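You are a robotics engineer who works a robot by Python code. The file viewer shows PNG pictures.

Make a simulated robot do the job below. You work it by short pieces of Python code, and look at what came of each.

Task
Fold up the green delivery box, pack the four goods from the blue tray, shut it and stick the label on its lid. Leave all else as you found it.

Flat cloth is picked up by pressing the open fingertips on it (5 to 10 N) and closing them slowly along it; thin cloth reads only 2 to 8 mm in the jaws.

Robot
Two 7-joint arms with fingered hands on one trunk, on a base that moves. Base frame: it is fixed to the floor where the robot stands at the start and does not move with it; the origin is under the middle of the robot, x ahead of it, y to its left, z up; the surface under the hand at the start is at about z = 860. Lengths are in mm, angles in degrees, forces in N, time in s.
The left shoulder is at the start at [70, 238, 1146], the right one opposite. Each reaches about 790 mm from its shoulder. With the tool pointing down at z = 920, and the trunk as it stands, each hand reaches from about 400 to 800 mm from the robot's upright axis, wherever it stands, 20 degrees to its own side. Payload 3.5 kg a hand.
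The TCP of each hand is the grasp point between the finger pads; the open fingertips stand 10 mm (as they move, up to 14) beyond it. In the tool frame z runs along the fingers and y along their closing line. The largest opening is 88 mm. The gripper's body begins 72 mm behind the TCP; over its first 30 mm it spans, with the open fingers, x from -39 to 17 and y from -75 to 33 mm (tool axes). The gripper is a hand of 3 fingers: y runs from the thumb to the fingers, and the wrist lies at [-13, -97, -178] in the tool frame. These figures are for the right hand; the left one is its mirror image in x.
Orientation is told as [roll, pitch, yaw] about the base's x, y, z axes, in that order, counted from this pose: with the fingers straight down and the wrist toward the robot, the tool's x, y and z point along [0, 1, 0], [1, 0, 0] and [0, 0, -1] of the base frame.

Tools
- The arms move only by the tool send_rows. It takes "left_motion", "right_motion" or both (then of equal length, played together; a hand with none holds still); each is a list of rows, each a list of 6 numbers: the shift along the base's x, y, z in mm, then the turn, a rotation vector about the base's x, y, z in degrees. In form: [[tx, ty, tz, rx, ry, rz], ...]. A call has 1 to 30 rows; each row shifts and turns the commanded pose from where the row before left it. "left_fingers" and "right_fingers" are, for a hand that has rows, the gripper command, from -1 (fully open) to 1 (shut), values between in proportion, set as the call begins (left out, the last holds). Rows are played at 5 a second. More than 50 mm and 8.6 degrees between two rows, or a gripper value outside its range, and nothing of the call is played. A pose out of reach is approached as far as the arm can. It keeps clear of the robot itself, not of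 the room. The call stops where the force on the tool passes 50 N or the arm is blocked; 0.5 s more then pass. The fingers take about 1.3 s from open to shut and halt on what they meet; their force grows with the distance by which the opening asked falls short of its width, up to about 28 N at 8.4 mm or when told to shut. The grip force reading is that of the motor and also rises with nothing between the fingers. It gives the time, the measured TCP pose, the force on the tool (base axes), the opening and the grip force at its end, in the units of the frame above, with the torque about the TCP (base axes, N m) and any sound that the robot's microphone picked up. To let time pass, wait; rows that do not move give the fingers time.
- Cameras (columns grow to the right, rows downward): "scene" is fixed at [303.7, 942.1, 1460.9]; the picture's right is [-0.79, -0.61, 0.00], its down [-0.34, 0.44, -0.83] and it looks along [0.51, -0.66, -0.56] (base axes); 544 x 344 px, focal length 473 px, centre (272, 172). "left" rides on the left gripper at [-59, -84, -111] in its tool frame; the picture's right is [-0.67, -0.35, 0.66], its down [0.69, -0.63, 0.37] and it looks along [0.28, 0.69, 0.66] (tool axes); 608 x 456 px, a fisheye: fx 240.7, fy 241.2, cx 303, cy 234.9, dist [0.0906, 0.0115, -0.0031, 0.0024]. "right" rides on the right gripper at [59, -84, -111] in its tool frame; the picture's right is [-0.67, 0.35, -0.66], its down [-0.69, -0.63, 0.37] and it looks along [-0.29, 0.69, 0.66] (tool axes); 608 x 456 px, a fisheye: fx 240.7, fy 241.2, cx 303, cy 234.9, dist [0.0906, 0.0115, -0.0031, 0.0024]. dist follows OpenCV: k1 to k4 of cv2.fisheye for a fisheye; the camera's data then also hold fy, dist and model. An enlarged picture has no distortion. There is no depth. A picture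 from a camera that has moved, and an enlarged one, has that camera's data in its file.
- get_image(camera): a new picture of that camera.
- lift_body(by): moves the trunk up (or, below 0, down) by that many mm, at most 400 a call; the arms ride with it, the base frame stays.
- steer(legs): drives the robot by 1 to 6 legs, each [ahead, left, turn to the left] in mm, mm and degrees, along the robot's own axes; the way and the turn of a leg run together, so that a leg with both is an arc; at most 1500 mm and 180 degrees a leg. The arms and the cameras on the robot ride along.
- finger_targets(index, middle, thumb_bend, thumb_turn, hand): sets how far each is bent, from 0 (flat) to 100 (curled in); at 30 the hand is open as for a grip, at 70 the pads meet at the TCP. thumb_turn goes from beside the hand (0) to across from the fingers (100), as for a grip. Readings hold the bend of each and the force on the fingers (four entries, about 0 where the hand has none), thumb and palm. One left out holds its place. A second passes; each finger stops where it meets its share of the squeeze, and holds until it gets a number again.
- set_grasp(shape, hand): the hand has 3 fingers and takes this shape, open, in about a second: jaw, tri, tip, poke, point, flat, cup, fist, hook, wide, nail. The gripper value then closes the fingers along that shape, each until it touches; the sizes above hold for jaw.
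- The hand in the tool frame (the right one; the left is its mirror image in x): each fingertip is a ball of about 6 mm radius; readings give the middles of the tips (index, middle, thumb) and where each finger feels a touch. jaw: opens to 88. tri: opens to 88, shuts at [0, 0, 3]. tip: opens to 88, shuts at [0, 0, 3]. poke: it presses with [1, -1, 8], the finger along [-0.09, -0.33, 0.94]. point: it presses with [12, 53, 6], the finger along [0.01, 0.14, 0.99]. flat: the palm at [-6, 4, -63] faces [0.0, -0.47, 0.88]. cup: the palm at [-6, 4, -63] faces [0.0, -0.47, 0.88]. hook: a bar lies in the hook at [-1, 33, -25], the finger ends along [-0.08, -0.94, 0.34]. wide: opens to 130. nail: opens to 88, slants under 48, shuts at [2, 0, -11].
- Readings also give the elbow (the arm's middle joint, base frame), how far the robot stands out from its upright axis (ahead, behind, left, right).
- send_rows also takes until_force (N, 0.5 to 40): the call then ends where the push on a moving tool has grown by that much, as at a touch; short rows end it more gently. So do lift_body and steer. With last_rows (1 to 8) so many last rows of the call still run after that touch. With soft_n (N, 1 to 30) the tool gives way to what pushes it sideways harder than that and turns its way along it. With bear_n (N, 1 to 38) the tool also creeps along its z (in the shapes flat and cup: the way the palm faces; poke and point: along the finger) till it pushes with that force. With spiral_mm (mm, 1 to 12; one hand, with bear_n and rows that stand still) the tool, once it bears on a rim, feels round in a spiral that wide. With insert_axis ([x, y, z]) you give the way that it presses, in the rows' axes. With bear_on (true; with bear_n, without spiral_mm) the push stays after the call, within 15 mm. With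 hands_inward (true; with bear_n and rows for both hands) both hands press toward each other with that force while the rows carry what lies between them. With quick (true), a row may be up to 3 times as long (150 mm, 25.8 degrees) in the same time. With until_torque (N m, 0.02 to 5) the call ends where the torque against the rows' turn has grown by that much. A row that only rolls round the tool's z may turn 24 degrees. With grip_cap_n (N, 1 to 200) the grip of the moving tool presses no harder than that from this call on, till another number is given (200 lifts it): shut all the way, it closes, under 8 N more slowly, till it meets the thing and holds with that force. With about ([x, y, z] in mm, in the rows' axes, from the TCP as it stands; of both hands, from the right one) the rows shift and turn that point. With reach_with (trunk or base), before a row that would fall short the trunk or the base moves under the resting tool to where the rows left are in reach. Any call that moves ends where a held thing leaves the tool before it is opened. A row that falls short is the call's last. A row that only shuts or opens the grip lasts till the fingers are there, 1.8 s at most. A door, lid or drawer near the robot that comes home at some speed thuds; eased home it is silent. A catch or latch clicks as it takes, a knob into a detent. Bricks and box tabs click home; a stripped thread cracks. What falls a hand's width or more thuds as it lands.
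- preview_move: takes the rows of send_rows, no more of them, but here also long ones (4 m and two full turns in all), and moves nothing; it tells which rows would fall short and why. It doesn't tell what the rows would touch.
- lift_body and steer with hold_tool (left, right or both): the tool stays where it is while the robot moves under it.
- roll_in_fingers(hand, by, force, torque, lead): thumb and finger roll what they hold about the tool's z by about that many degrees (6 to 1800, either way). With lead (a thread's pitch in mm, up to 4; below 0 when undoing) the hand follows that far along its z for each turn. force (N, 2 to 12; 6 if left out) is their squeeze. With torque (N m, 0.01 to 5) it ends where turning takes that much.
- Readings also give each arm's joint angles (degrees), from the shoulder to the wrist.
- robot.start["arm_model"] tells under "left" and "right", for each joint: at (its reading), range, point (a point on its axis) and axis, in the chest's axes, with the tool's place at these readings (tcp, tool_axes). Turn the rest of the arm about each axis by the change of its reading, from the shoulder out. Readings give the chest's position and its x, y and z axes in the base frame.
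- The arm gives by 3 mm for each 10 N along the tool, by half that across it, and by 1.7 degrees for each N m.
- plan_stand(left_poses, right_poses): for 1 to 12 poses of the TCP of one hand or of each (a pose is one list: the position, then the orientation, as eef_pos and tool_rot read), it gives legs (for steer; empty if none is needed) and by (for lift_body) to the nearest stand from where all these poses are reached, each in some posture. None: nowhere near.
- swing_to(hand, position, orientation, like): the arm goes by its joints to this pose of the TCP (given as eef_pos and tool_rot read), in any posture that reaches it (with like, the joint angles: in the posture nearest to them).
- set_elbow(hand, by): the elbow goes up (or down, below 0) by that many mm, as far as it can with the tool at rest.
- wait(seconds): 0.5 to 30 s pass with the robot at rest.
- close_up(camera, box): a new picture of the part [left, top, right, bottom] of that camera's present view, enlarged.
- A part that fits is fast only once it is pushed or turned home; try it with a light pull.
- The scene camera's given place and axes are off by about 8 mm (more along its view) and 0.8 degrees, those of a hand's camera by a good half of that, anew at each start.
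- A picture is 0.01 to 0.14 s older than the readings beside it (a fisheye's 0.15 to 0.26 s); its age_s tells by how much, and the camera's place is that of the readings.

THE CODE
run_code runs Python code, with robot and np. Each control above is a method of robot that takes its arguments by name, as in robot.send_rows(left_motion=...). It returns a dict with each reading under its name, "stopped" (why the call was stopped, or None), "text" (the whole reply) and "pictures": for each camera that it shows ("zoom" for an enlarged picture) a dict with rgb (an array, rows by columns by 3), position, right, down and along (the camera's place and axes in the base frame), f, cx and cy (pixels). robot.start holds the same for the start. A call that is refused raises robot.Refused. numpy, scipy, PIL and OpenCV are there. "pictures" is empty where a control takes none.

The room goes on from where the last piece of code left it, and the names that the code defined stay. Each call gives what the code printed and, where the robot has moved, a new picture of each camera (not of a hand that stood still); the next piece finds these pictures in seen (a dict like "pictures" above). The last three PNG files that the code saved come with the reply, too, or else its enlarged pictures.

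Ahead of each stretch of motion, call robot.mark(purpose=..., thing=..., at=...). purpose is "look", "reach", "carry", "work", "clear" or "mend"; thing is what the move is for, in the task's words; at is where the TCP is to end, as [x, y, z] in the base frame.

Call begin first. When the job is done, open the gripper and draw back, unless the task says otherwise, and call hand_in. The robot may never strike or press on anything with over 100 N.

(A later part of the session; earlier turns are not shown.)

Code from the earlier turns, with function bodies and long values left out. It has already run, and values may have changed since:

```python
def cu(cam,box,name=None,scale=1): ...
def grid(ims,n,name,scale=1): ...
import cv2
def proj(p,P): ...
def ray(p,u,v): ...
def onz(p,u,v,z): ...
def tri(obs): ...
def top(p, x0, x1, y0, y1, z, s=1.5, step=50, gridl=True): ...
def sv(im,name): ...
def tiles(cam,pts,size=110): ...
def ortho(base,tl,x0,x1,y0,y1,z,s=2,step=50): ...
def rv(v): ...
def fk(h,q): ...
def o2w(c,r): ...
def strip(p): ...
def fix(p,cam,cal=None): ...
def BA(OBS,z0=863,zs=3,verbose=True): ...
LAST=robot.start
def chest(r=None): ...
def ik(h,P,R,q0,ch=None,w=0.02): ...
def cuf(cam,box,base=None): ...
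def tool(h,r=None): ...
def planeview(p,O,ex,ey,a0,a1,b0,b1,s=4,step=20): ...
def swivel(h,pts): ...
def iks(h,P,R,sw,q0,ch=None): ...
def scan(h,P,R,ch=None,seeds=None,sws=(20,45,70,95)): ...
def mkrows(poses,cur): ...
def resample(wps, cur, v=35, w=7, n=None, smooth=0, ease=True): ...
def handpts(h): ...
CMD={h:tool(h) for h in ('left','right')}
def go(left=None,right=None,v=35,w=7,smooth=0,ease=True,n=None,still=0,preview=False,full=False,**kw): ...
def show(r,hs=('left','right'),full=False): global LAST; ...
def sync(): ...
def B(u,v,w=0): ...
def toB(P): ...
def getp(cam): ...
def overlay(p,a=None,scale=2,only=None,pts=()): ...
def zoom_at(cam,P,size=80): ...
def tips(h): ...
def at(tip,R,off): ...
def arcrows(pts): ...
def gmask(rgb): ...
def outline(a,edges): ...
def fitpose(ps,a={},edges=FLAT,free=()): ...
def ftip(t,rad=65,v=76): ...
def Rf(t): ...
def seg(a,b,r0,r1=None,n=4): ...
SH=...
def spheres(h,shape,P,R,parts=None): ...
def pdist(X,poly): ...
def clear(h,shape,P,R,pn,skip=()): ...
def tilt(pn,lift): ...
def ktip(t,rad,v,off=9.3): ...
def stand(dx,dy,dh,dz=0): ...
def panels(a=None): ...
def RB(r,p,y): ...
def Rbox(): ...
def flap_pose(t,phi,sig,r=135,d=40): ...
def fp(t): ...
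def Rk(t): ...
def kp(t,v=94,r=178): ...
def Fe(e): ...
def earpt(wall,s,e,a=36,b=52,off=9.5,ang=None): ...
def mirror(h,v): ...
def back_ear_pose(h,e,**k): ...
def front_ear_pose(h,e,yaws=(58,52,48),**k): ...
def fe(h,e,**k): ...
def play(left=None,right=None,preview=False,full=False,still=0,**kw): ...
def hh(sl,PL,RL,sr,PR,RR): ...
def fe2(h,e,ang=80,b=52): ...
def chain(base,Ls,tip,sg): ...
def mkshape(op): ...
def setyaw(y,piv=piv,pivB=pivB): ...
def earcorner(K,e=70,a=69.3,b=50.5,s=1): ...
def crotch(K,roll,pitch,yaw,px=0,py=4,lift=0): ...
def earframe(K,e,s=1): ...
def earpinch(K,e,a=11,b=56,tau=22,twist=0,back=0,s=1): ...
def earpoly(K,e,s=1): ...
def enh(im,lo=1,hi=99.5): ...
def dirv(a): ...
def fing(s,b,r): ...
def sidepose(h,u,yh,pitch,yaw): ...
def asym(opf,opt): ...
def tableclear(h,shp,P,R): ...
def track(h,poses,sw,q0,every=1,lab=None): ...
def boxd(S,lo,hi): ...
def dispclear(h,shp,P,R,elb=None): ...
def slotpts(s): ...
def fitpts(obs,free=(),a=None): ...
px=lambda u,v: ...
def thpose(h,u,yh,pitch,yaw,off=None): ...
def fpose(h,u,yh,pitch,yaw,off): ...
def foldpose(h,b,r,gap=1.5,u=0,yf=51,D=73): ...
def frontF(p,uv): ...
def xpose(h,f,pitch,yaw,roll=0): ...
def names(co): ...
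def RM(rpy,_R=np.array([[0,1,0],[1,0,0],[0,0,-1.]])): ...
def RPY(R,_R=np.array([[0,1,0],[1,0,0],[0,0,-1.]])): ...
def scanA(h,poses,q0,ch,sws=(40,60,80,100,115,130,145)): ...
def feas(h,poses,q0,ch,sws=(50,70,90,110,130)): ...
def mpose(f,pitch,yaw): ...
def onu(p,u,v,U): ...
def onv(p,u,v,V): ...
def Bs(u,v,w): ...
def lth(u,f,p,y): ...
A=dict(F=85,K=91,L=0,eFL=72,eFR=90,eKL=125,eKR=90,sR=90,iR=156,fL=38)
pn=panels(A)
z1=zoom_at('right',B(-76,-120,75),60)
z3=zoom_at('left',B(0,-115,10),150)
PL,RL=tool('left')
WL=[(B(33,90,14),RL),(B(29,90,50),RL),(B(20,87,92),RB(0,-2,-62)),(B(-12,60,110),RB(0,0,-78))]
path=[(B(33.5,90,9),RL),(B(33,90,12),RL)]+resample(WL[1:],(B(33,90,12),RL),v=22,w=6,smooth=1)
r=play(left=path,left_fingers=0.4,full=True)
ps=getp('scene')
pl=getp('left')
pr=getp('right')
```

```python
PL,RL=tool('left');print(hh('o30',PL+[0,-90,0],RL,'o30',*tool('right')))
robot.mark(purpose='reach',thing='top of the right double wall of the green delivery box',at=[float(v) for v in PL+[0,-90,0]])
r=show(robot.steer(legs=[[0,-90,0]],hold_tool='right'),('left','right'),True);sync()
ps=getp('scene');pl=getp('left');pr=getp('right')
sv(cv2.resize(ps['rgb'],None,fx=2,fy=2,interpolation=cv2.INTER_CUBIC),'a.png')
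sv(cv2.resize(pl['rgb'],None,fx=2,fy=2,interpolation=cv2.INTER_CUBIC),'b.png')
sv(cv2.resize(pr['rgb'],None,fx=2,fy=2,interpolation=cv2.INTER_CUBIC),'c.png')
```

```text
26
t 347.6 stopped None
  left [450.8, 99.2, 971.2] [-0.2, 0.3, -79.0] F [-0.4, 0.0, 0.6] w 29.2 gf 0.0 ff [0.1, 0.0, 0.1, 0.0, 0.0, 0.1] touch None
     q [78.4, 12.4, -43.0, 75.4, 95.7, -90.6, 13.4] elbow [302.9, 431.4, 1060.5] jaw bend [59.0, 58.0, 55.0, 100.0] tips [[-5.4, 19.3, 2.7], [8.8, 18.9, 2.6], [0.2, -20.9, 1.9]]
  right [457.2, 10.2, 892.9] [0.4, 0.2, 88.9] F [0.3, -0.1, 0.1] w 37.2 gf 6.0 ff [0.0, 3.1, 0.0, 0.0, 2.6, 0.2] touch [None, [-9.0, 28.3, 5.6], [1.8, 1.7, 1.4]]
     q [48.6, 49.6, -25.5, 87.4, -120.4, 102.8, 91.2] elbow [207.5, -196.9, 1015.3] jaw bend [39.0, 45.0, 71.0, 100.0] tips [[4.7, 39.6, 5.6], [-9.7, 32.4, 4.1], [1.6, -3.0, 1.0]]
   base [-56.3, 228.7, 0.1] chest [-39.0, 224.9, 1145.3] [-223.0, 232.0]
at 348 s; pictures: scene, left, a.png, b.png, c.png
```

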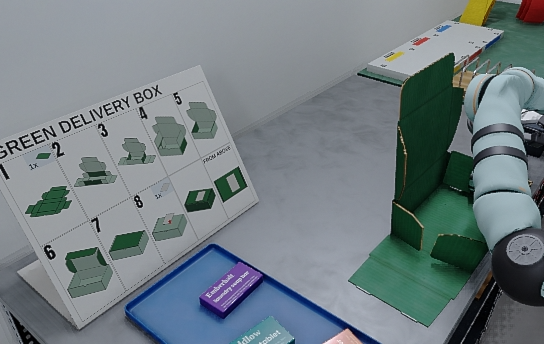

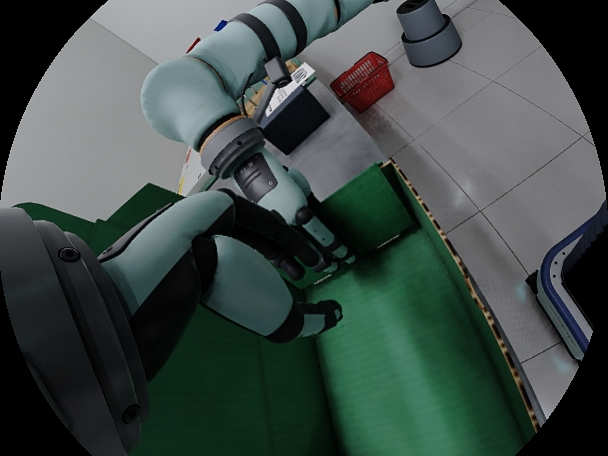

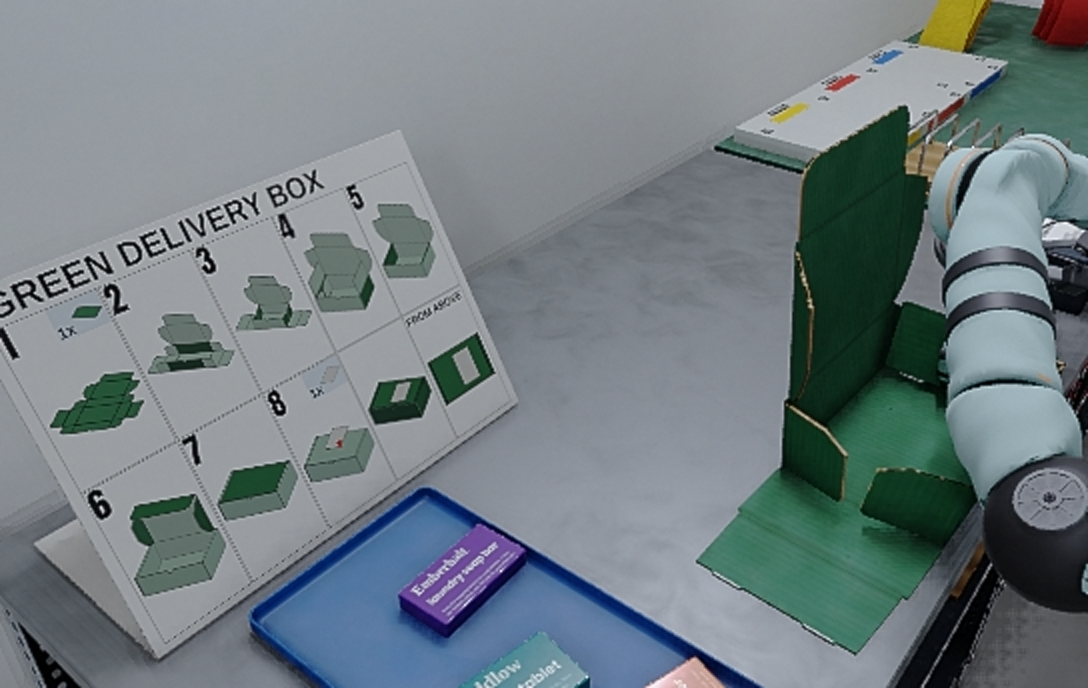

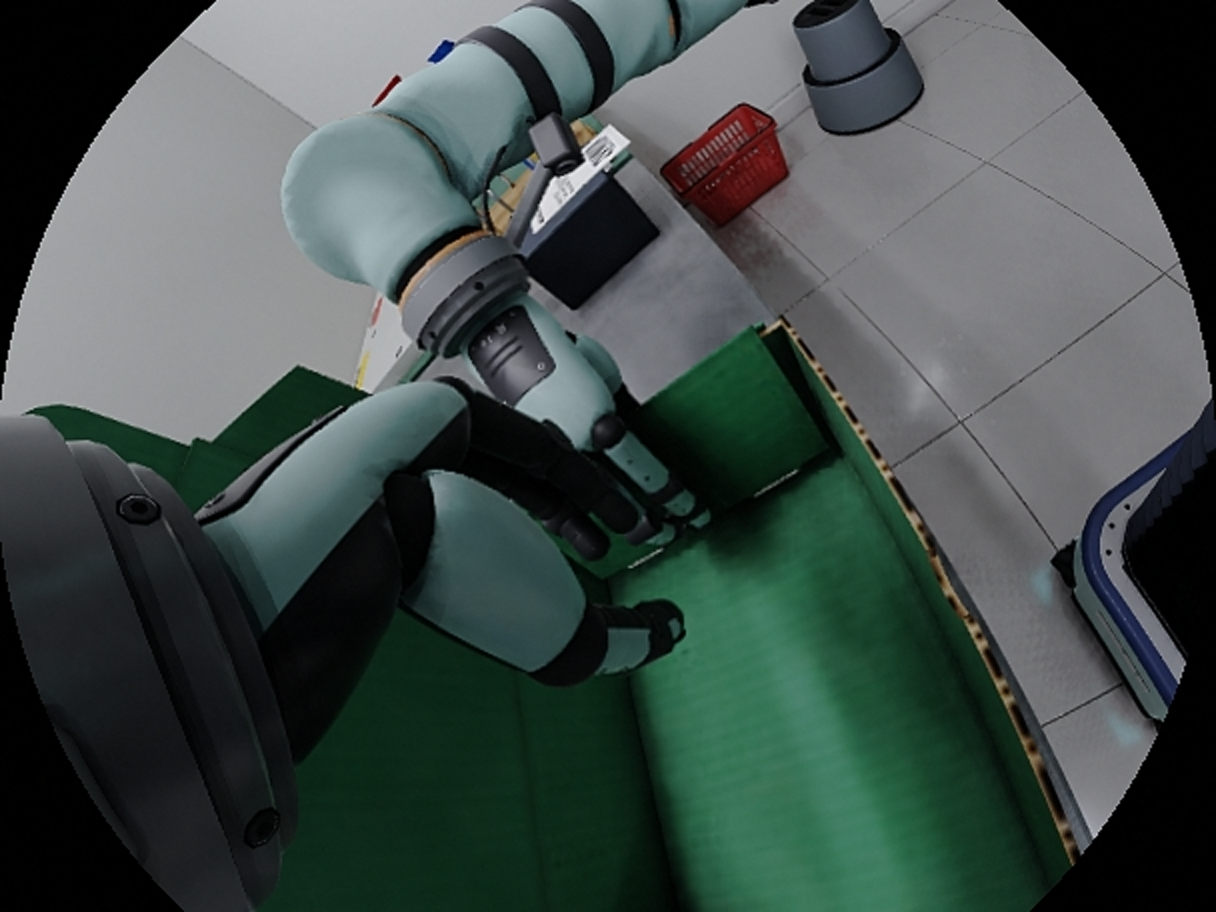

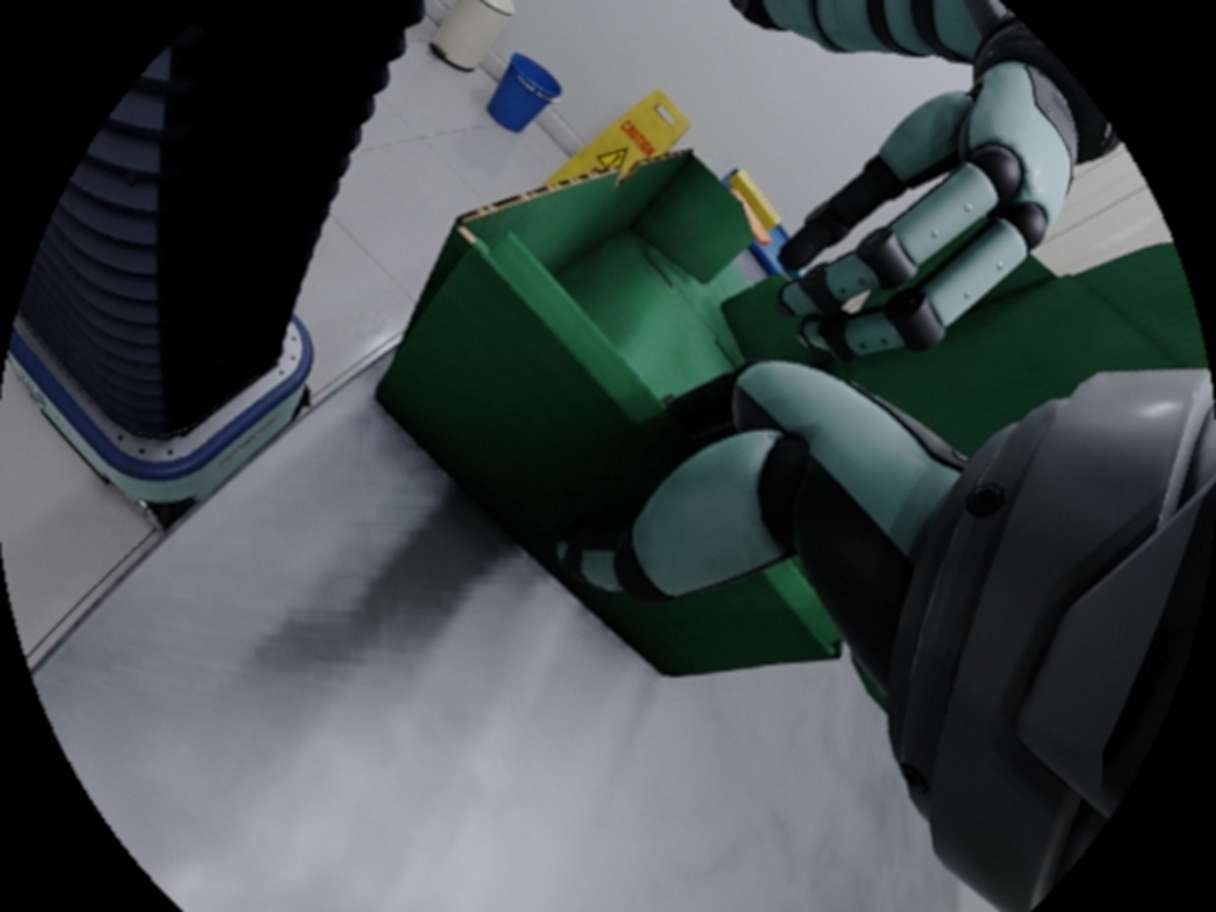

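```python
obs=[(pr,lambda a:B(-80.5,-124,-2),px(376,396)),(pr,lambda a:B(80.5,-124,-2),px(666,675)),
     (ps,lambda a:B(73.3,278.7,0),px(698,561)),(ps,lambda a:B(-73.3,278.7,0),px(858,651)),(ps,lambda a:B(-79.7,198,0),px(912,597)),(ps,lambda a:B(79.7,198,0),px(738,508))]
fitpts(obs)
za=zoom_at('left',B(-76,-120,80),50);zb=zoom_at('right',B(-76,-120,80),50)
sv(za['rgb'],'a.png');sv(zb['rgb'],'b.png')
print([toB(t).round(1) for t in tips('right')],toB(tool('right')[0]))
```

```text
pose [464.85, 138.81, -2.45] res [-1.8, 0.9, -0.2, 0.3, -1.1, 1.3, -0.5, 2.7, -2.4, 1.1, 0.1, 1.2]
[array([ -7.8, -89.4,  23.9]), array([  6.8, -96.2,  25.3]), array([  -3.7, -131.9,   28.6])] [  -2.1 -128.8   29.6]
at 348 s; pictures: a.png, b.png
```

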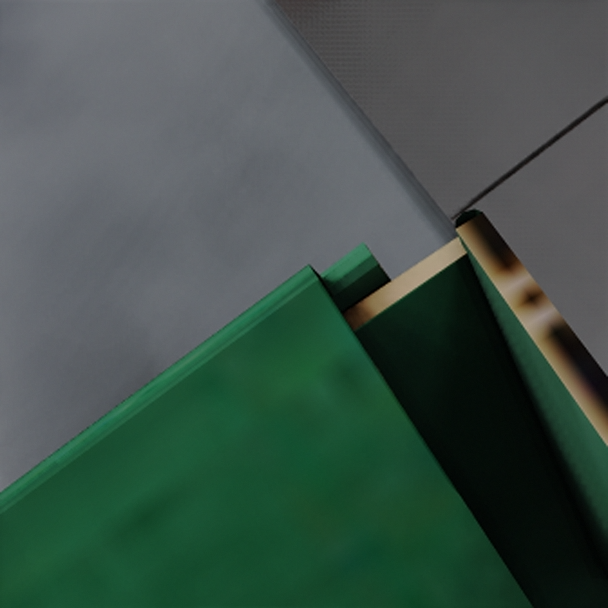

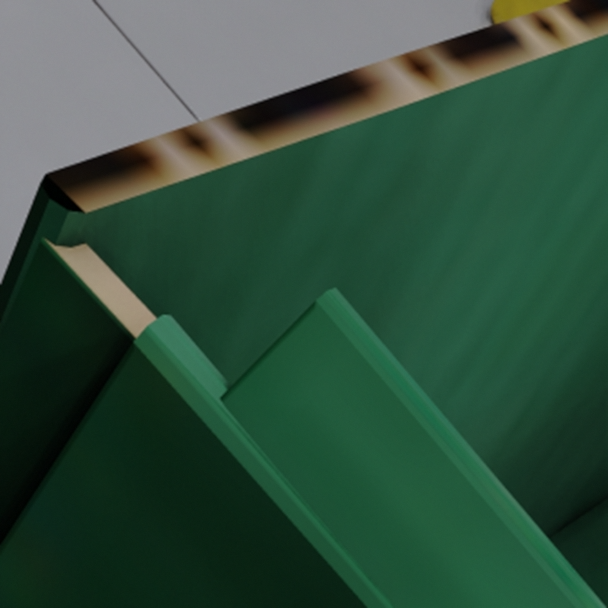

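```python
X,e=tri([(za,311,267),(zb,328,290)]);print(X.round(1),toB(X).round(1),e)
X2,e=tri([(za,367,246),(zb,158,317)]);print(X2.round(1),toB(X2).round(1),e)
X3,e=tri([(za,478,213),(zb,50,176)]);print(X3.round(1),toB(X3).round(1),e)
print('ridge along',[toB(onz(za,u,v,X[2])).round(1) for u,v in ((311,266),(150,384),(2,493))],[toB(onz(zb,u,v,X[2])).round(1) for u,v in ((328,290),(470,455),(596,603))])
```

```text
[381.9  21.6 945.3] [ -77.8 -120.7   82. ] [1.5358874881430724, 1.53588748814291]
[377.6  18.2 939.8] [ -82.1 -124.3   76.5] [1.5138592298155813, 1.5138592298156883]
[369.6  21.6 938.2] [ -90.2 -121.2   74.9] [1.4600770390061637, 1.4600770390061846]
ridge along [array([ -79.3, -121.2,   82. ]), array([ -64. , -121.5,   82. ]), array([ -48.8, -121.7,   82. ])] [array([ -76.2, -120.7,   82. ]), array([ -67.1, -120.6,   82. ]), array([ -58.5, -120.6,   82. ])]
at 348 s; pictures: none, as the robot has not moved
```

```python
GR=np.array([3,-0.6,8.4])  # ridge centre in the groove of the shut left jaw (tool frame)
Rr=RB(0,-10,-90)
def rp(u,v,h): return at(B(u,v,h),Rr,GR)
WL=[(B(-45,-62,108),RB(0,-4,-87)),rp(-51,-112,97),rp(-51,-121.5,88)]
path=resample(WL,CMD['left'],v=16,w=5,smooth=1)
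print([hh('o10',P,R,'o30',*tool('right')) for P,R in path],hh('o0',*rp(-51,-116,73),'o30',*tool('right')))
robot.mark(purpose='reach',thing='top of the right double wall of the green delivery box',at=[float(v) for v in WL[-1][0]])
r=play(left=path,left_fingers=1,full=True)
print([toB(t).round(1) for t in tips('left')])
zb=zoom_at('right',B(-55,-120,88),90);za=zoom_at('left',B(-55,-120,84),90)
sv(za['rgb'],'a.png');sv(zb['rgb'],'b.png')
```

```text
[30, 24, 21, 18, 17, 18, 19, 19] 17
t 349.6 stopped None
  left [404.7, 23.4, 959.4] [0.1, -9.8, -92.5] F [-0.8, 0.8, -0.7] w 0.0 gf 27.8 ff [0.0, 0.0, 0.1, 0.0, 0.1, 0.0] touch None
     q [75.2, 2.2, -41.4, 71.0, 94.4, -81.4, -3.8] elbow [285.3, 387.9, 1035.9] jaw bend [71.0, 72.0, 73.0, 100.0] tips [[-6.3, -0.1, 3.0], [9.1, 0.1, 2.2], [1.6, -0.7, 0.5]]
   base [-56.3, 229.0, 0.1] chest [-38.7, 226.7, 1145.9] [-223.0, 232.0]
[array([ -61.5, -118.3,   93.1]), array([ -46.1, -118.4,   94. ]), array([ -53.6, -117.3,   95.5])]
at 350 s; pictures: scene, left, a.png, b.png
```

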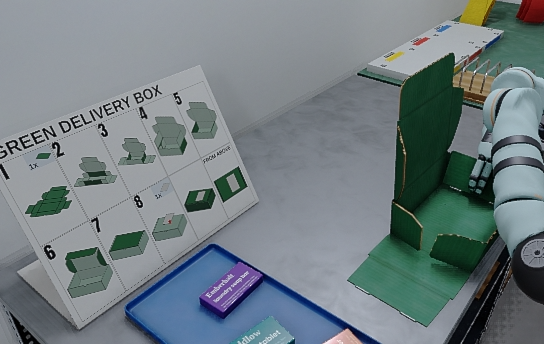

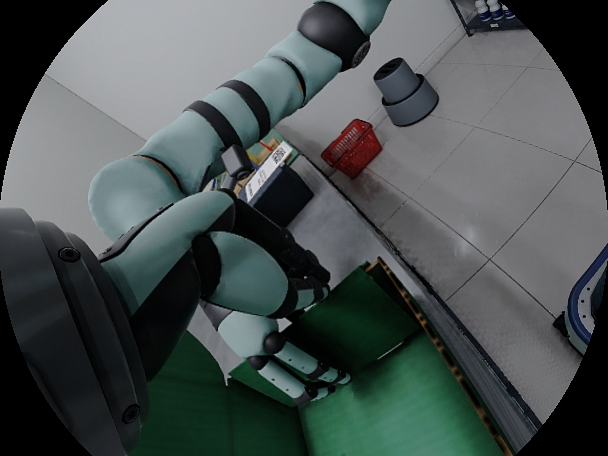

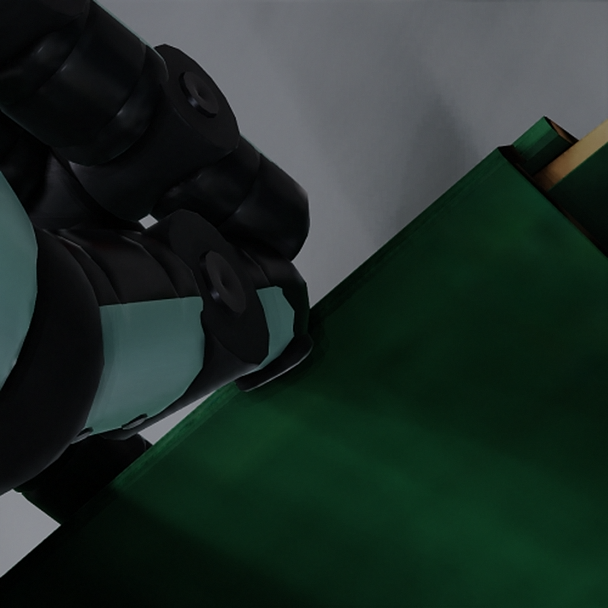

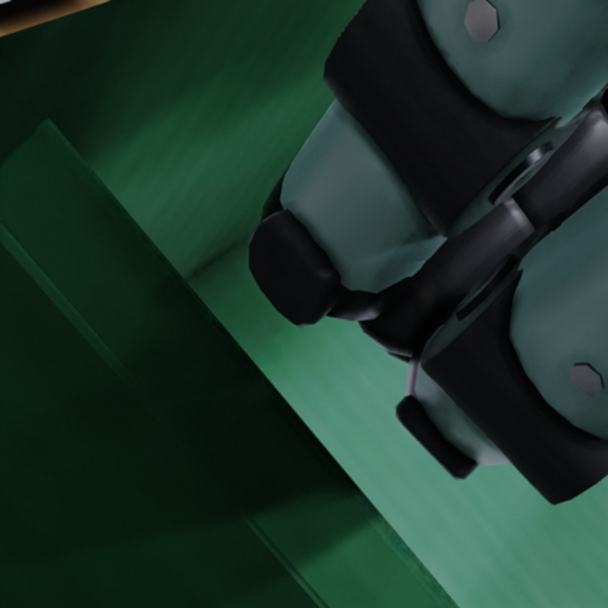

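```python
def balls(p,Cs,r=6,col=(255,255,0),im=None):
    im=np.ascontiguousarray(p['rgb'].copy()) if im is None else im
    for C in Cs:
        u,v=proj(p,C);d=np.linalg.norm(C-p['position']);cv2.circle(im,(int(u),int(v)),int(p['f']*r/d),col,1)
    return im
rid=[B(u,-120.9,80.6) for u in (-76,-60,-45)]
sv(balls(za,rid,1.6,(255,0,0),balls(za,tips('left'))),'a.png');sv(balls(zb,rid,1.6,(255,0,0),balls(zb,tips('left'))),'b.png')
X,e=tri([(za,500,147),(zb,50,121)]);print(toB(X).round(1),e)
```

```text
[ -78.9 -118.3   81.2] [1.0877765659464544, 1.087776565946404]
at 350 s; pictures: a.png, b.png
```

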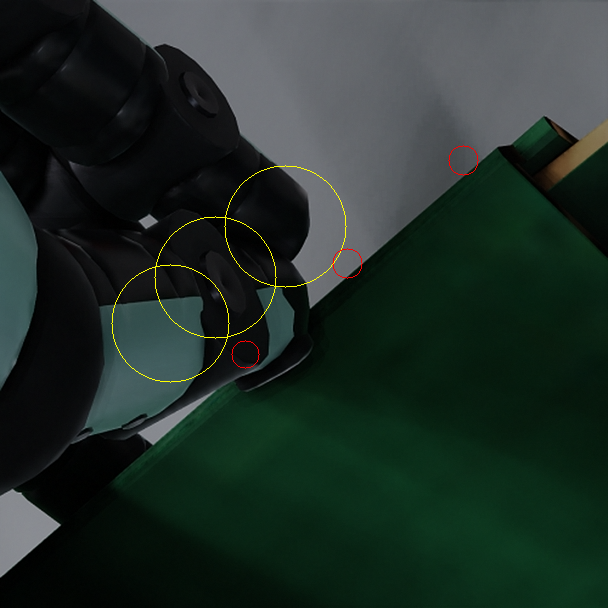

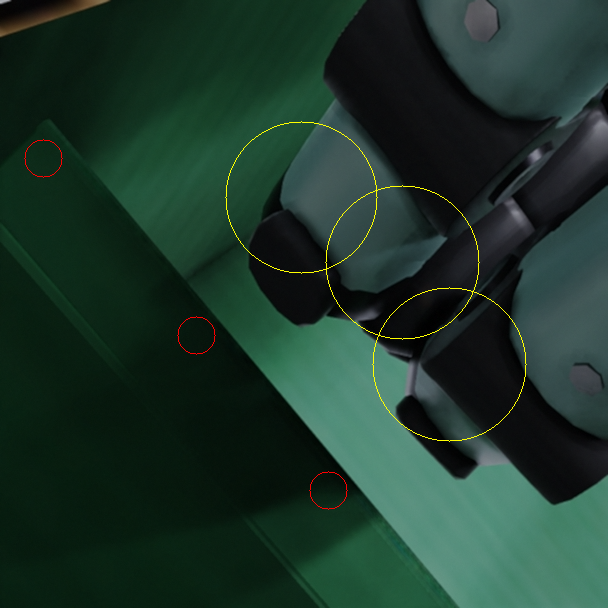

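```python
X,e=tri([(za,262,212),(zb,312,250)]);print('index',toB(X).round(1),e)
print('thumb on u-plane',onu(za,255,320,-53.6).round(1),'ridge seen by left at u=-54',[toB(onz(za,u,v,863.3+h)).round(1) for h in (81,83) for u,v in ((400,235),(310,312),(170,432))])
print('ridge seen by right',[toB(onz(zb,u,v,863.3+h)).round(1) for h in (81,83) for u,v in ((50,121),(190,277),(455,603))])
print(tool('right')[0],toB(tool('left')[0]))
```

```text
index [ -58.9 -122.1   93. ] [0.7141716165013153, 0.7141716165014047]
thumb on u-plane [ -53.6 -113.6   91.5] ridge seen by left at u=-54 [array([ -66.6, -118.8,   81. ]), array([ -54. , -119.1,   81. ]), array([ -33.2, -119.5,   81. ]), array([ -67.3, -117.1,   83. ]), array([ -55. , -117.3,   83. ]), array([ -34.6, -117.8,   83. ])]
ridge seen by right [array([ -78. , -117.7,   81. ]), array([ -63.6, -117. ,   81. ]), array([ -31.4, -118.3,   81. ]), array([ -77.1, -120.8,   83. ]), array([ -63.2, -120.1,   83. ]), array([ -32. , -121.4,   83. ])]
[457.3  10.7 892. ] [ -55.2 -117.9   96.1]
at 350 s; pictures: none, as the robot has not moved
```

```python
vv=Rbox()[:,1];ax=vv*np.sin(np.radians(20))+np.array([0,0,-1])*np.cos(np.radians(20))
rows=[[0,-0.3,-3,0,0,0],[0,-0.3,-2.5,0,0,0]]+[[float(x) for x in ax*2]+[0,0,0]]*8+[[0.]*6]*3
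robot.mark(purpose='work',thing='top of the right double wall of the green delivery box',at=[float(v) for v in tool('left')[0]+[0,5,-12]])
r=show(robot.send_rows(left_motion=rows,until_force=30),('left','right'),True);sync()
print(toB(tool('left')[0]))
zb=zoom_at('right',B(-60,-120,80),90);za=zoom_at('left',B(-50,-110,40),200)
sv(za['rgb'],'a.png');sv(zb['rgb'],'b.png')
```

```text
t 352.3 stopped None
  left [404.7, 26.3, 946.8] [0.4, -10.4, -92.5] F [-0.5, 0.2, 13.6] w 0.0 gf 28.2 ff [0.1, 25.0, 0.0, 0.0, 0.0, 0.0] touch [None, [7.3, 0.8, 3.3], None]
     q [73.2, 2.4, -41.7, 71.2, 93.4, -80.2, -5.7] elbow [281.3, 390.7, 1026.6] jaw bend [72.0, 73.0, 76.0, 100.0] tips [[-5.3, -2.9, 2.4], [10.4, -0.6, 1.1], [1.5, 2.2, 0.0]]
  right [456.8, 10.7, 892.1] [0.3, 0.4, 88.8] F [1.5, -1.2, -0.4] w 36.3 gf 6.1 ff [0.0, 2.0, 0.0, 0.0, 3.0, 0.0] touch [None, [-8.2, 28.2, 5.4], [1.3, 2.1, 1.1]]
     q [48.7, 49.5, -25.6, 87.1, -120.3, 102.8, 91.1] elbow [207.5, -196.9, 1015.3] jaw bend [39.0, 46.0, 71.0, 100.0] tips [[4.7, 39.6, 5.6], [-8.5, 31.7, 4.7], [0.9, -3.5, 1.2]]
   base [-56.3, 228.9, 0.1] chest [-41.2, 227.6, 1145.7] [-223.0, 232.0]
[ -55.3 -115.    83.5]
at 352 s; pictures: scene, left, a.png, b.png
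```

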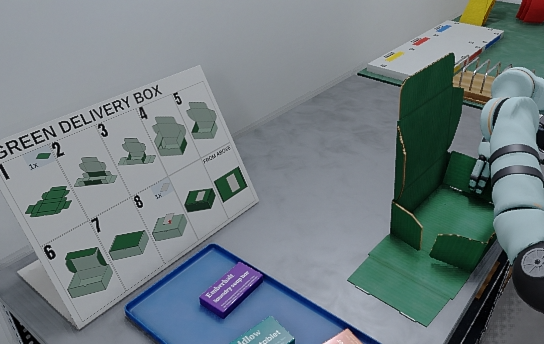

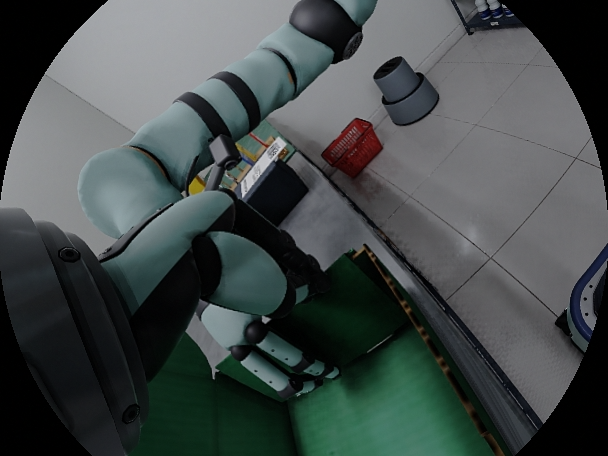

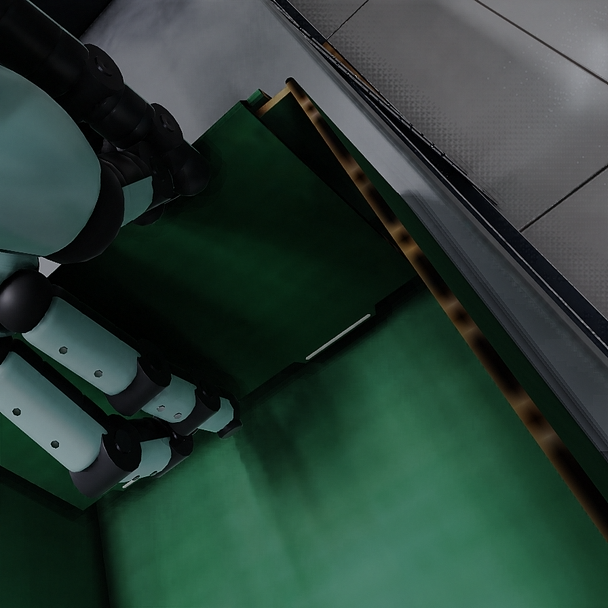

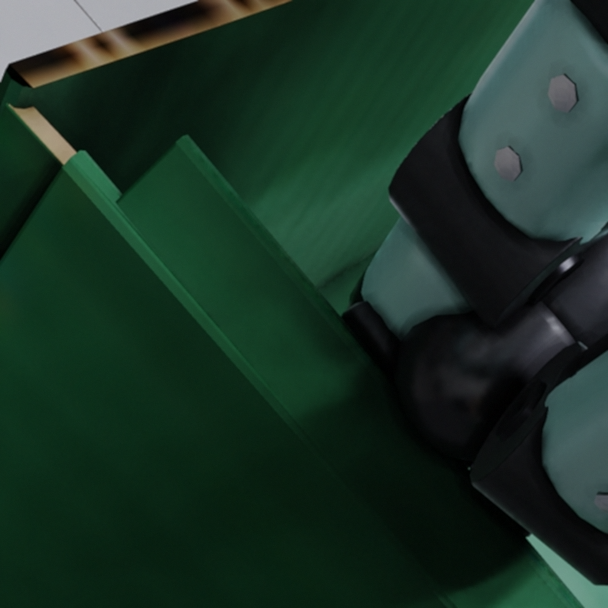

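```python
za=zoom_at('left',B(-58,-118,82),80);zb=zoom_at('right',B(-55,-118,86),110)
sv(enh(za['rgb']),'a.png');sv(enh(zb['rgb']),'b.png')
print(LAST['left_mean force'],LAST['left_torque'],[toB(t).round(1) for t in tips('left')])
```

```text
[0.23, 0.41, 13.71] [-0.08, -0.11, 0.03] [array([ -60.6, -112.6,   80.6]), array([ -44.9, -114.6,   82.4]), array([ -53.8, -117.1,   83.9])]
at 352 s; pictures: a.png, b.png
```

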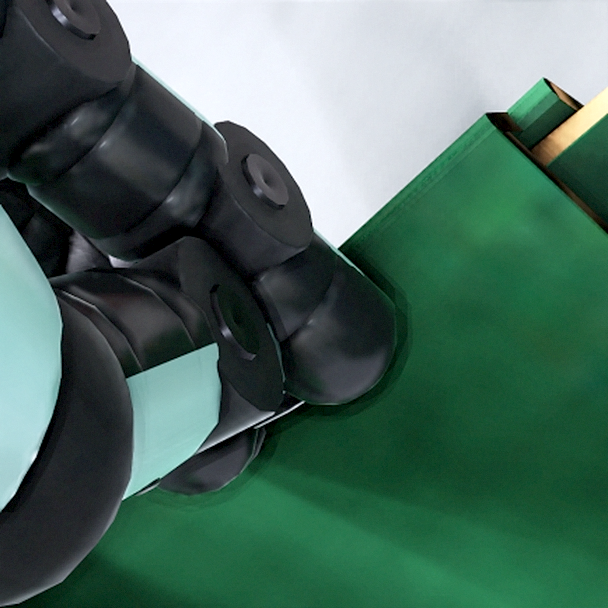

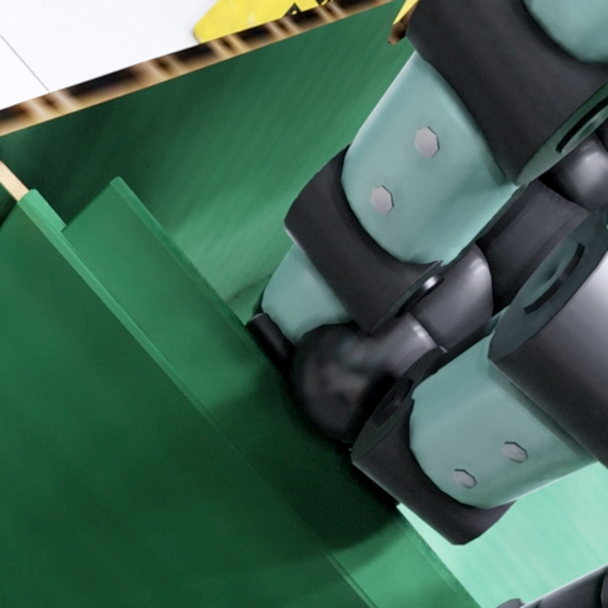

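```python
d=vv*0.9+np.array([0,0,-2.])
rows=[[float(x) for x in d]+[0,0,0]]*8+[[0.]*6]*3
r=show(robot.send_rows(left_motion=rows,until_force=19),('left','right'),True);sync()
print(toB(tool('left')[0]),LAST.get('left_mean force'))
zb=zoom_at('right',B(-60,-120,80),110);za=zoom_at('left',B(-50,-110,40),200)
sv(enh(za['rgb']),'a.png');sv(enh(zb['rgb']),'b.png')
```

```text
t 354.4 stopped stopped in row 8 (left hand): the force on the tool changed by as much as was asked; the commanded pose now lies on the row's line, as far along as the tool got
  left [406.1, 30.9, 941.1] [0.9, -10.9, -92.4] F [1.8, 2.1, 4.7] w 0.0 gf 28.0 ff [0.0, 0.0, 0.1, 0.0, 0.0, 0.0] touch None
     q [71.6, 3.3, -41.9, 73.2, 92.4, -79.4, -6.0] elbow [279.5, 395.7, 1019.4] jaw bend [72.0, 73.0, 76.0, 100.0] tips [[-5.3, -2.9, 2.4], [10.4, -0.6, 1.1], [1.5, 2.2, 0.0]]
  right [457.2, 10.3, 892.4] [0.2, 0.3, 88.9] F [-0.3, -2.3, 0.7] w 36.1 gf 5.9 ff [0.1, 1.5, 0.0, 0.0, 3.6, 0.0] touch [None, [-9.5, 26.6, 5.3], [2.5, 1.1, 0.8]]
     q [48.6, 49.6, -25.5, 87.3, -120.3, 102.9, 91.1] elbow [208.4, -199.5, 1016.8] jaw bend [39.0, 47.0, 69.0, 100.0] tips [[4.7, 39.6, 5.6], [-9.0, 30.5, 3.7], [1.5, -4.0, 2.1]]
   base [-56.3, 228.9, 0.1] chest [-40.0, 226.4, 1144.5] [-223.0, 232.0]
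[ -54.1 -110.3   77.8] None
at 354 s; pictures: scene, left, a.png, b.png
```

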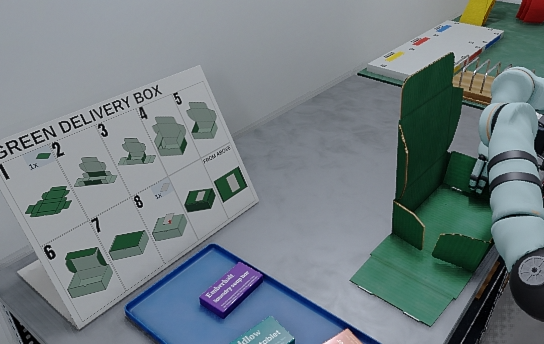

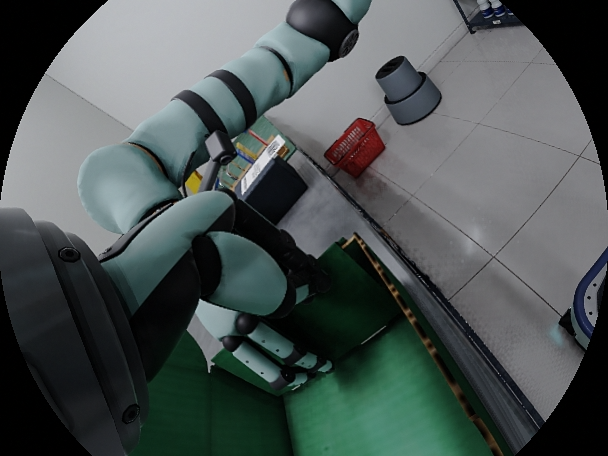

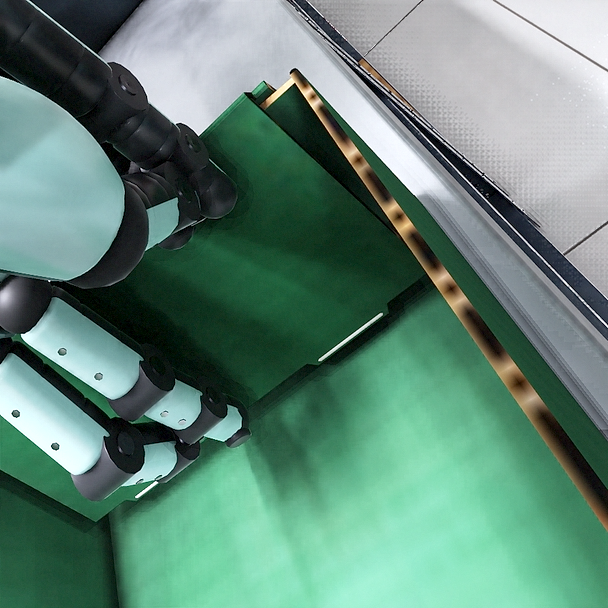

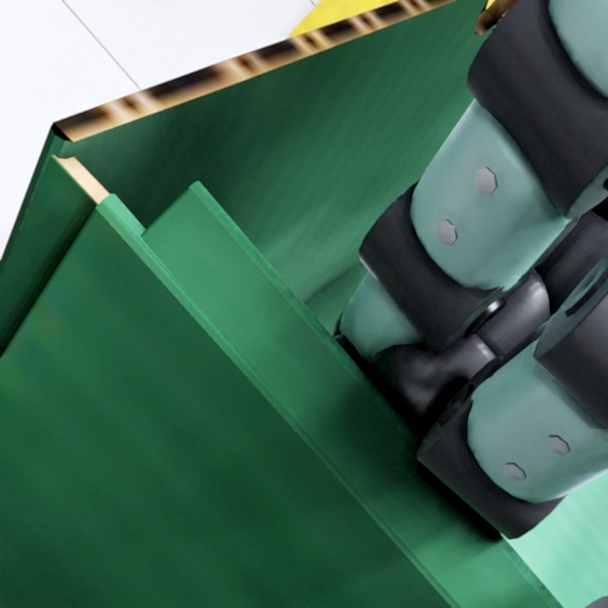

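```python
FL=np.array([2,24,2.8])  # middle of the two left finger tips at 36 mm opening
Rr=RB(0,-4,-90)
def lf(u,v,h): return at(B(u,v,h),Rr,FL)
T=lf(-54,-130,87)
robot.mark(purpose='mend',thing='top of the right double wall of the green delivery box',at=[float(v) for v in T[0]])
P0,R0_=tool('left')
r=play(left=[(P0+[0,1,7],R0_),(P0+[0,2,16],RB(0,-8,-90)),(P0+[0,3,21],RB(0,-6,-90))])
print(hh('o40',*T,'o30',*tool('right')))
P1,R1=CMD['left']
r=play(left=[(P1,R1),(.5*(P1+T[0])+[0,0,4],Rr),(T[0]+[0,0,7],Rr),(T[0]+[0,0,4],Rr),T],left_fingers=1-2*36/88,full=True)
print([toB(t).round(1) for t in tips('left')])
zb=zoom_at('right',B(-60,-122,84),110);za=zoom_at('left',B(-60,-120,82),100)
sv(enh(za['rgb']),'a.png');sv(enh(zb['rgb']),'b.png')
```

```text
t 355.3 stopped None
  left [405.2, 33.5, 960.7] [-0.3, -5.9, -92.2] F [0.2, 0.2, -0.1] w 0.0 gf 27.9 ff [0.1, 0.1, 0.0, 0.1, 0.0, 0.0] touch None
20
t 357.5 stopped None
  left [403.4, 34.6, 949.3] [-0.1, -3.8, -92.2] F [-0.5, -0.1, -0.5] w 34.7 gf 0.1 ff [0.0, 0.0, 0.0, 0.1, 0.1, 0.0] touch None
     q [77.0, 3.2, -44.1, 70.6, 95.7, -85.4, 0.0] elbow [290.4, 390.2, 1042.2] jaw bend [54.0, 54.0, 53.0, 100.0] tips [[-5.0, 23.1, 3.7], [8.9, 23.6, 2.9], [0.1, -25.1, 1.6]]
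   base [-56.3, 228.9, 0.1] chest [-39.7, 226.1, 1144.7] [-223.0, 232.0]
[array([ -61.8, -130.1,   83.8]), array([ -47.9, -130.4,   84.7]), array([-56.9, -81.8,  82.7])]
at 358 s; pictures: scene, left, a.png, b.png
```

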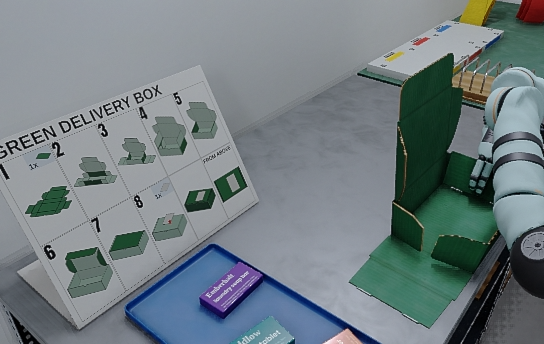

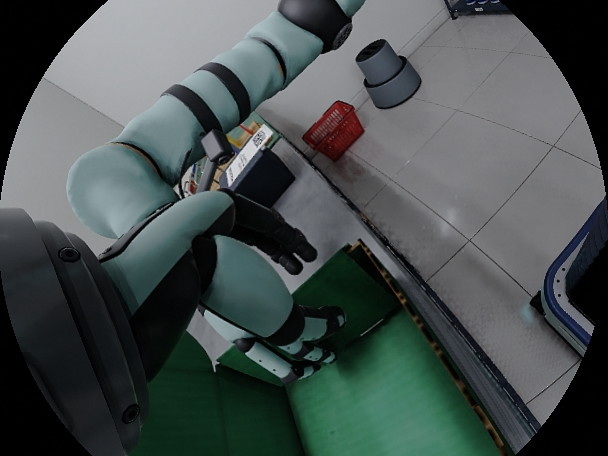

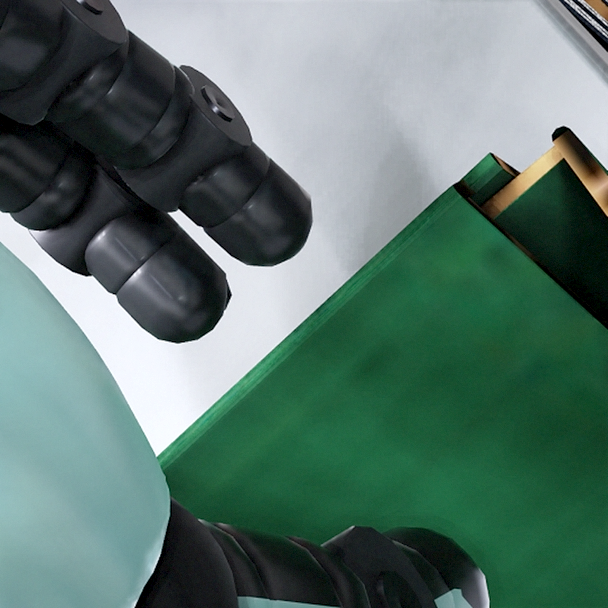

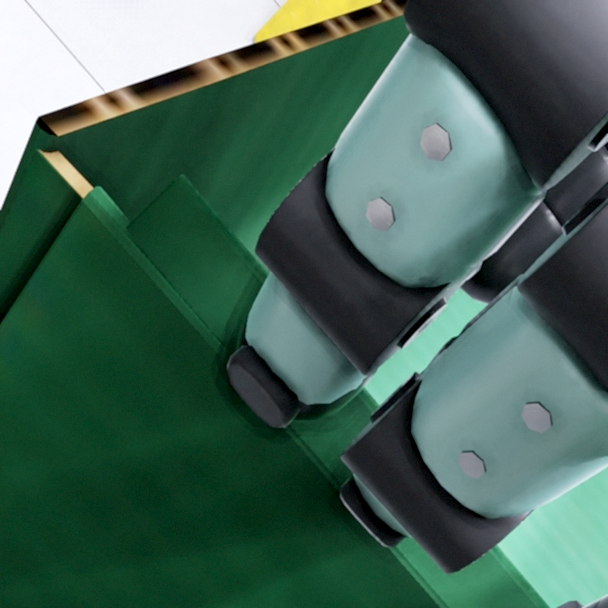

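```python
X,e=tri([(za,260,215),(zb,296,362)]);print('index',toB(X).round(1),e)
X,e=tri([(za,455,185),(zb,183,175)]);print('ridge corner',toB(X).round(1),e)
X,e=tri([(za,491,154),(zb,94,187)]);print('H1 corner',toB(X).round(1),e)
sv(balls(za,tips('left')),'a.png');sv(balls(zb,tips('left')),'b.png')
```

```text
index [ -60.1 -130.1   85.4] [1.3856173306739668, 1.385617330673977]
ridge corner [ -80.1 -117.    80.7] [1.6274110857069666, 1.6274110857069128]
H1 corner [ -84.3 -121.4   75.4] [1.3386955782961278, 1.3386955782961059]
at 358 s; pictures: a.png, b.png
```

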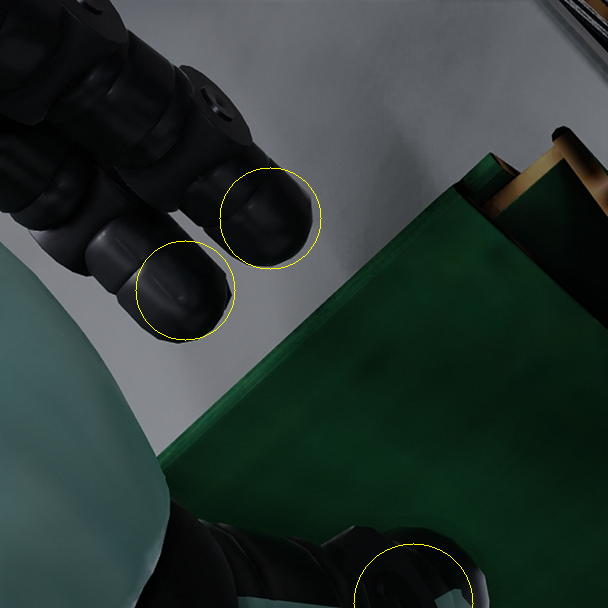

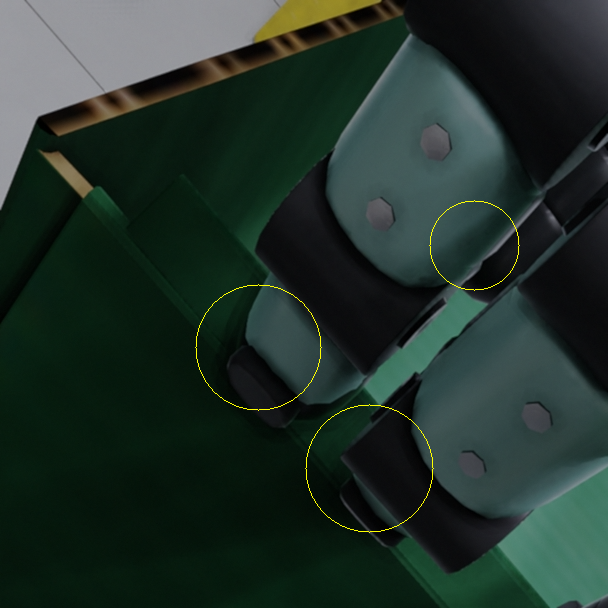

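```python
def row(dv,dz): return [float(x) for x in vv*dv+np.array([0,0,dz])]+[0.,0.,0.]
rows=[row(4,0.5),row(4,0)]+[row(1.0,-1.4)]*9+[[0.]*6]*3
robot.mark(purpose='work',thing='top of the right double wall of the green delivery box',at=[float(v) for v in tool('left')[0]+[0,14,-3]])
r=show(robot.send_rows(left_motion=rows),('left','right'),True);sync()
print([toB(t).round(1) for t in tips('left')],LAST.get('left_mean force'))
zb=zoom_at('right',B(-60,-120,80),110);za=zoom_at('left',B(-50,-110,50),200)
sv(enh(za['rgb']),'a.png');sv(enh(zb['rgb']),'b.png')
```

```text
t 361.2 stopped stopped in row 14 (right hand): the held thing left the tool; the commanded pose is now the measured one
  left [404.5, 50.6, 947.2] [0.1, -5.8, -92.5] F [0.0, -0.4, 0.7] w 31.3 gf 0.0 ff [0.0, 1.4, 0.1, 0.0, 0.0, 0.0] touch [None, [11.9, 10.0, 6.9], None]
     q [74.3, 5.9, -43.6, 74.8, 96.0, -85.1, -0.5] elbow [288.0, 405.7, 1034.2] jaw bend [56.0, 66.0, 54.0, 100.0] tips [[-5.2, 22.4, 4.7], [8.8, 13.2, 0.3], [0.1, -25.1, 1.6]]
  right [458.6, 11.3, 893.5] [0.2, 0.3, 88.7] F [1.1, 0.7, -0.2] w 35.6 gf 6.1 ff [0.0, 1.5, 0.0, 0.1, 0.0, 0.0] touch [None, [-8.3, 25.1, 3.7], None]
     q [48.6, 49.7, -25.5, 87.4, -120.3, 102.9, 91.2] elbow [209.5, -198.9, 1013.7] jaw bend [39.0, 49.0, 73.0, 100.0] tips [[4.7, 39.6, 5.6], [-9.4, 28.7, 3.3], [1.8, -0.9, -0.6]]
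   base [-56.3, 229.1, 0.1] chest [-38.7, 228.1, 1145.1] [-223.0, 232.0]
[array([ -61.7, -113.5,   81.5]), array([ -47.7, -103.9,   85. ]), array([-56.4, -65.9,  79.8])] [2.28, -9.06, 23.36]
at 362 s; pictures: scene, left, a.png, b.png
```

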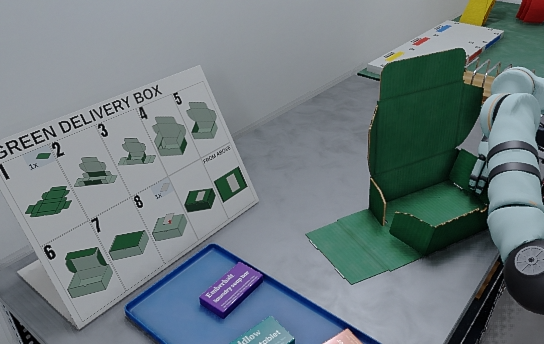

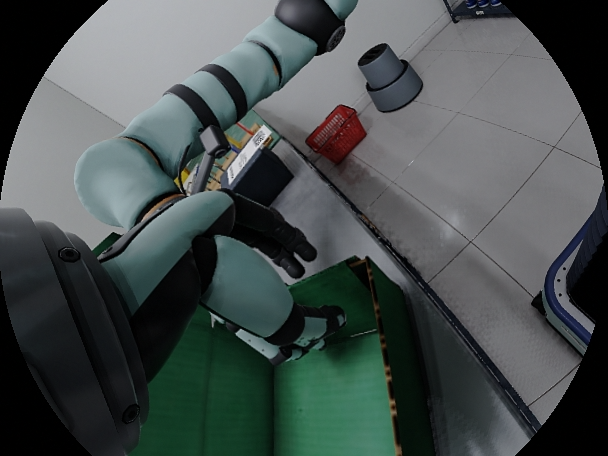

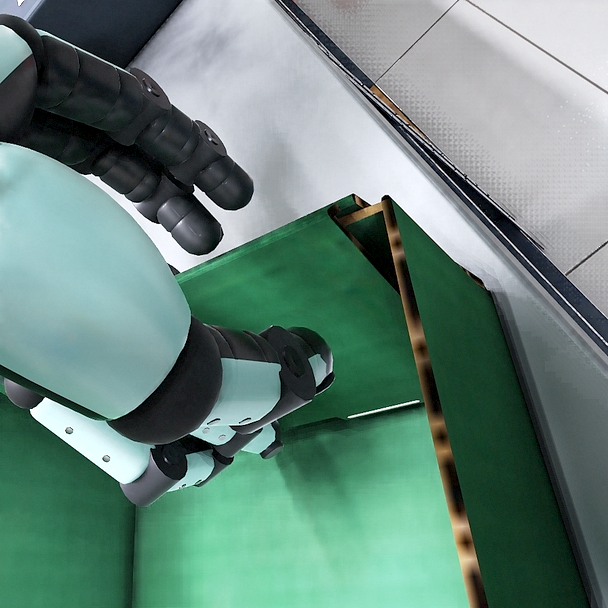

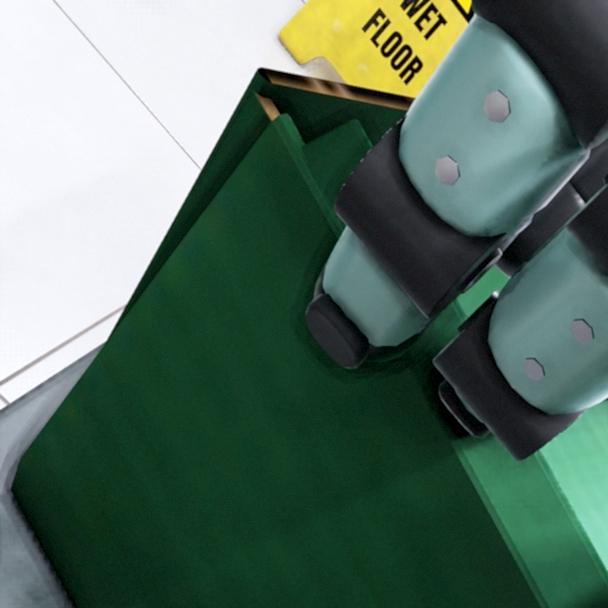

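```python
ps=getp('scene');pl=getp('left');pr=getp('right')
sv(cv2.resize(ps['rgb'],None,fx=2,fy=2,interpolation=cv2.INTER_CUBIC),'a.png')
sv(cv2.resize(pl['rgb'],None,fx=2,fy=2,interpolation=cv2.INTER_CUBIC),'b.png')
sv(cv2.resize(pr['rgb'],None,fx=2,fy=2,interpolation=cv2.INTER_CUBIC),'c.png')
```

```text
at 362 s; pictures: a.png, b.png, c.png
```

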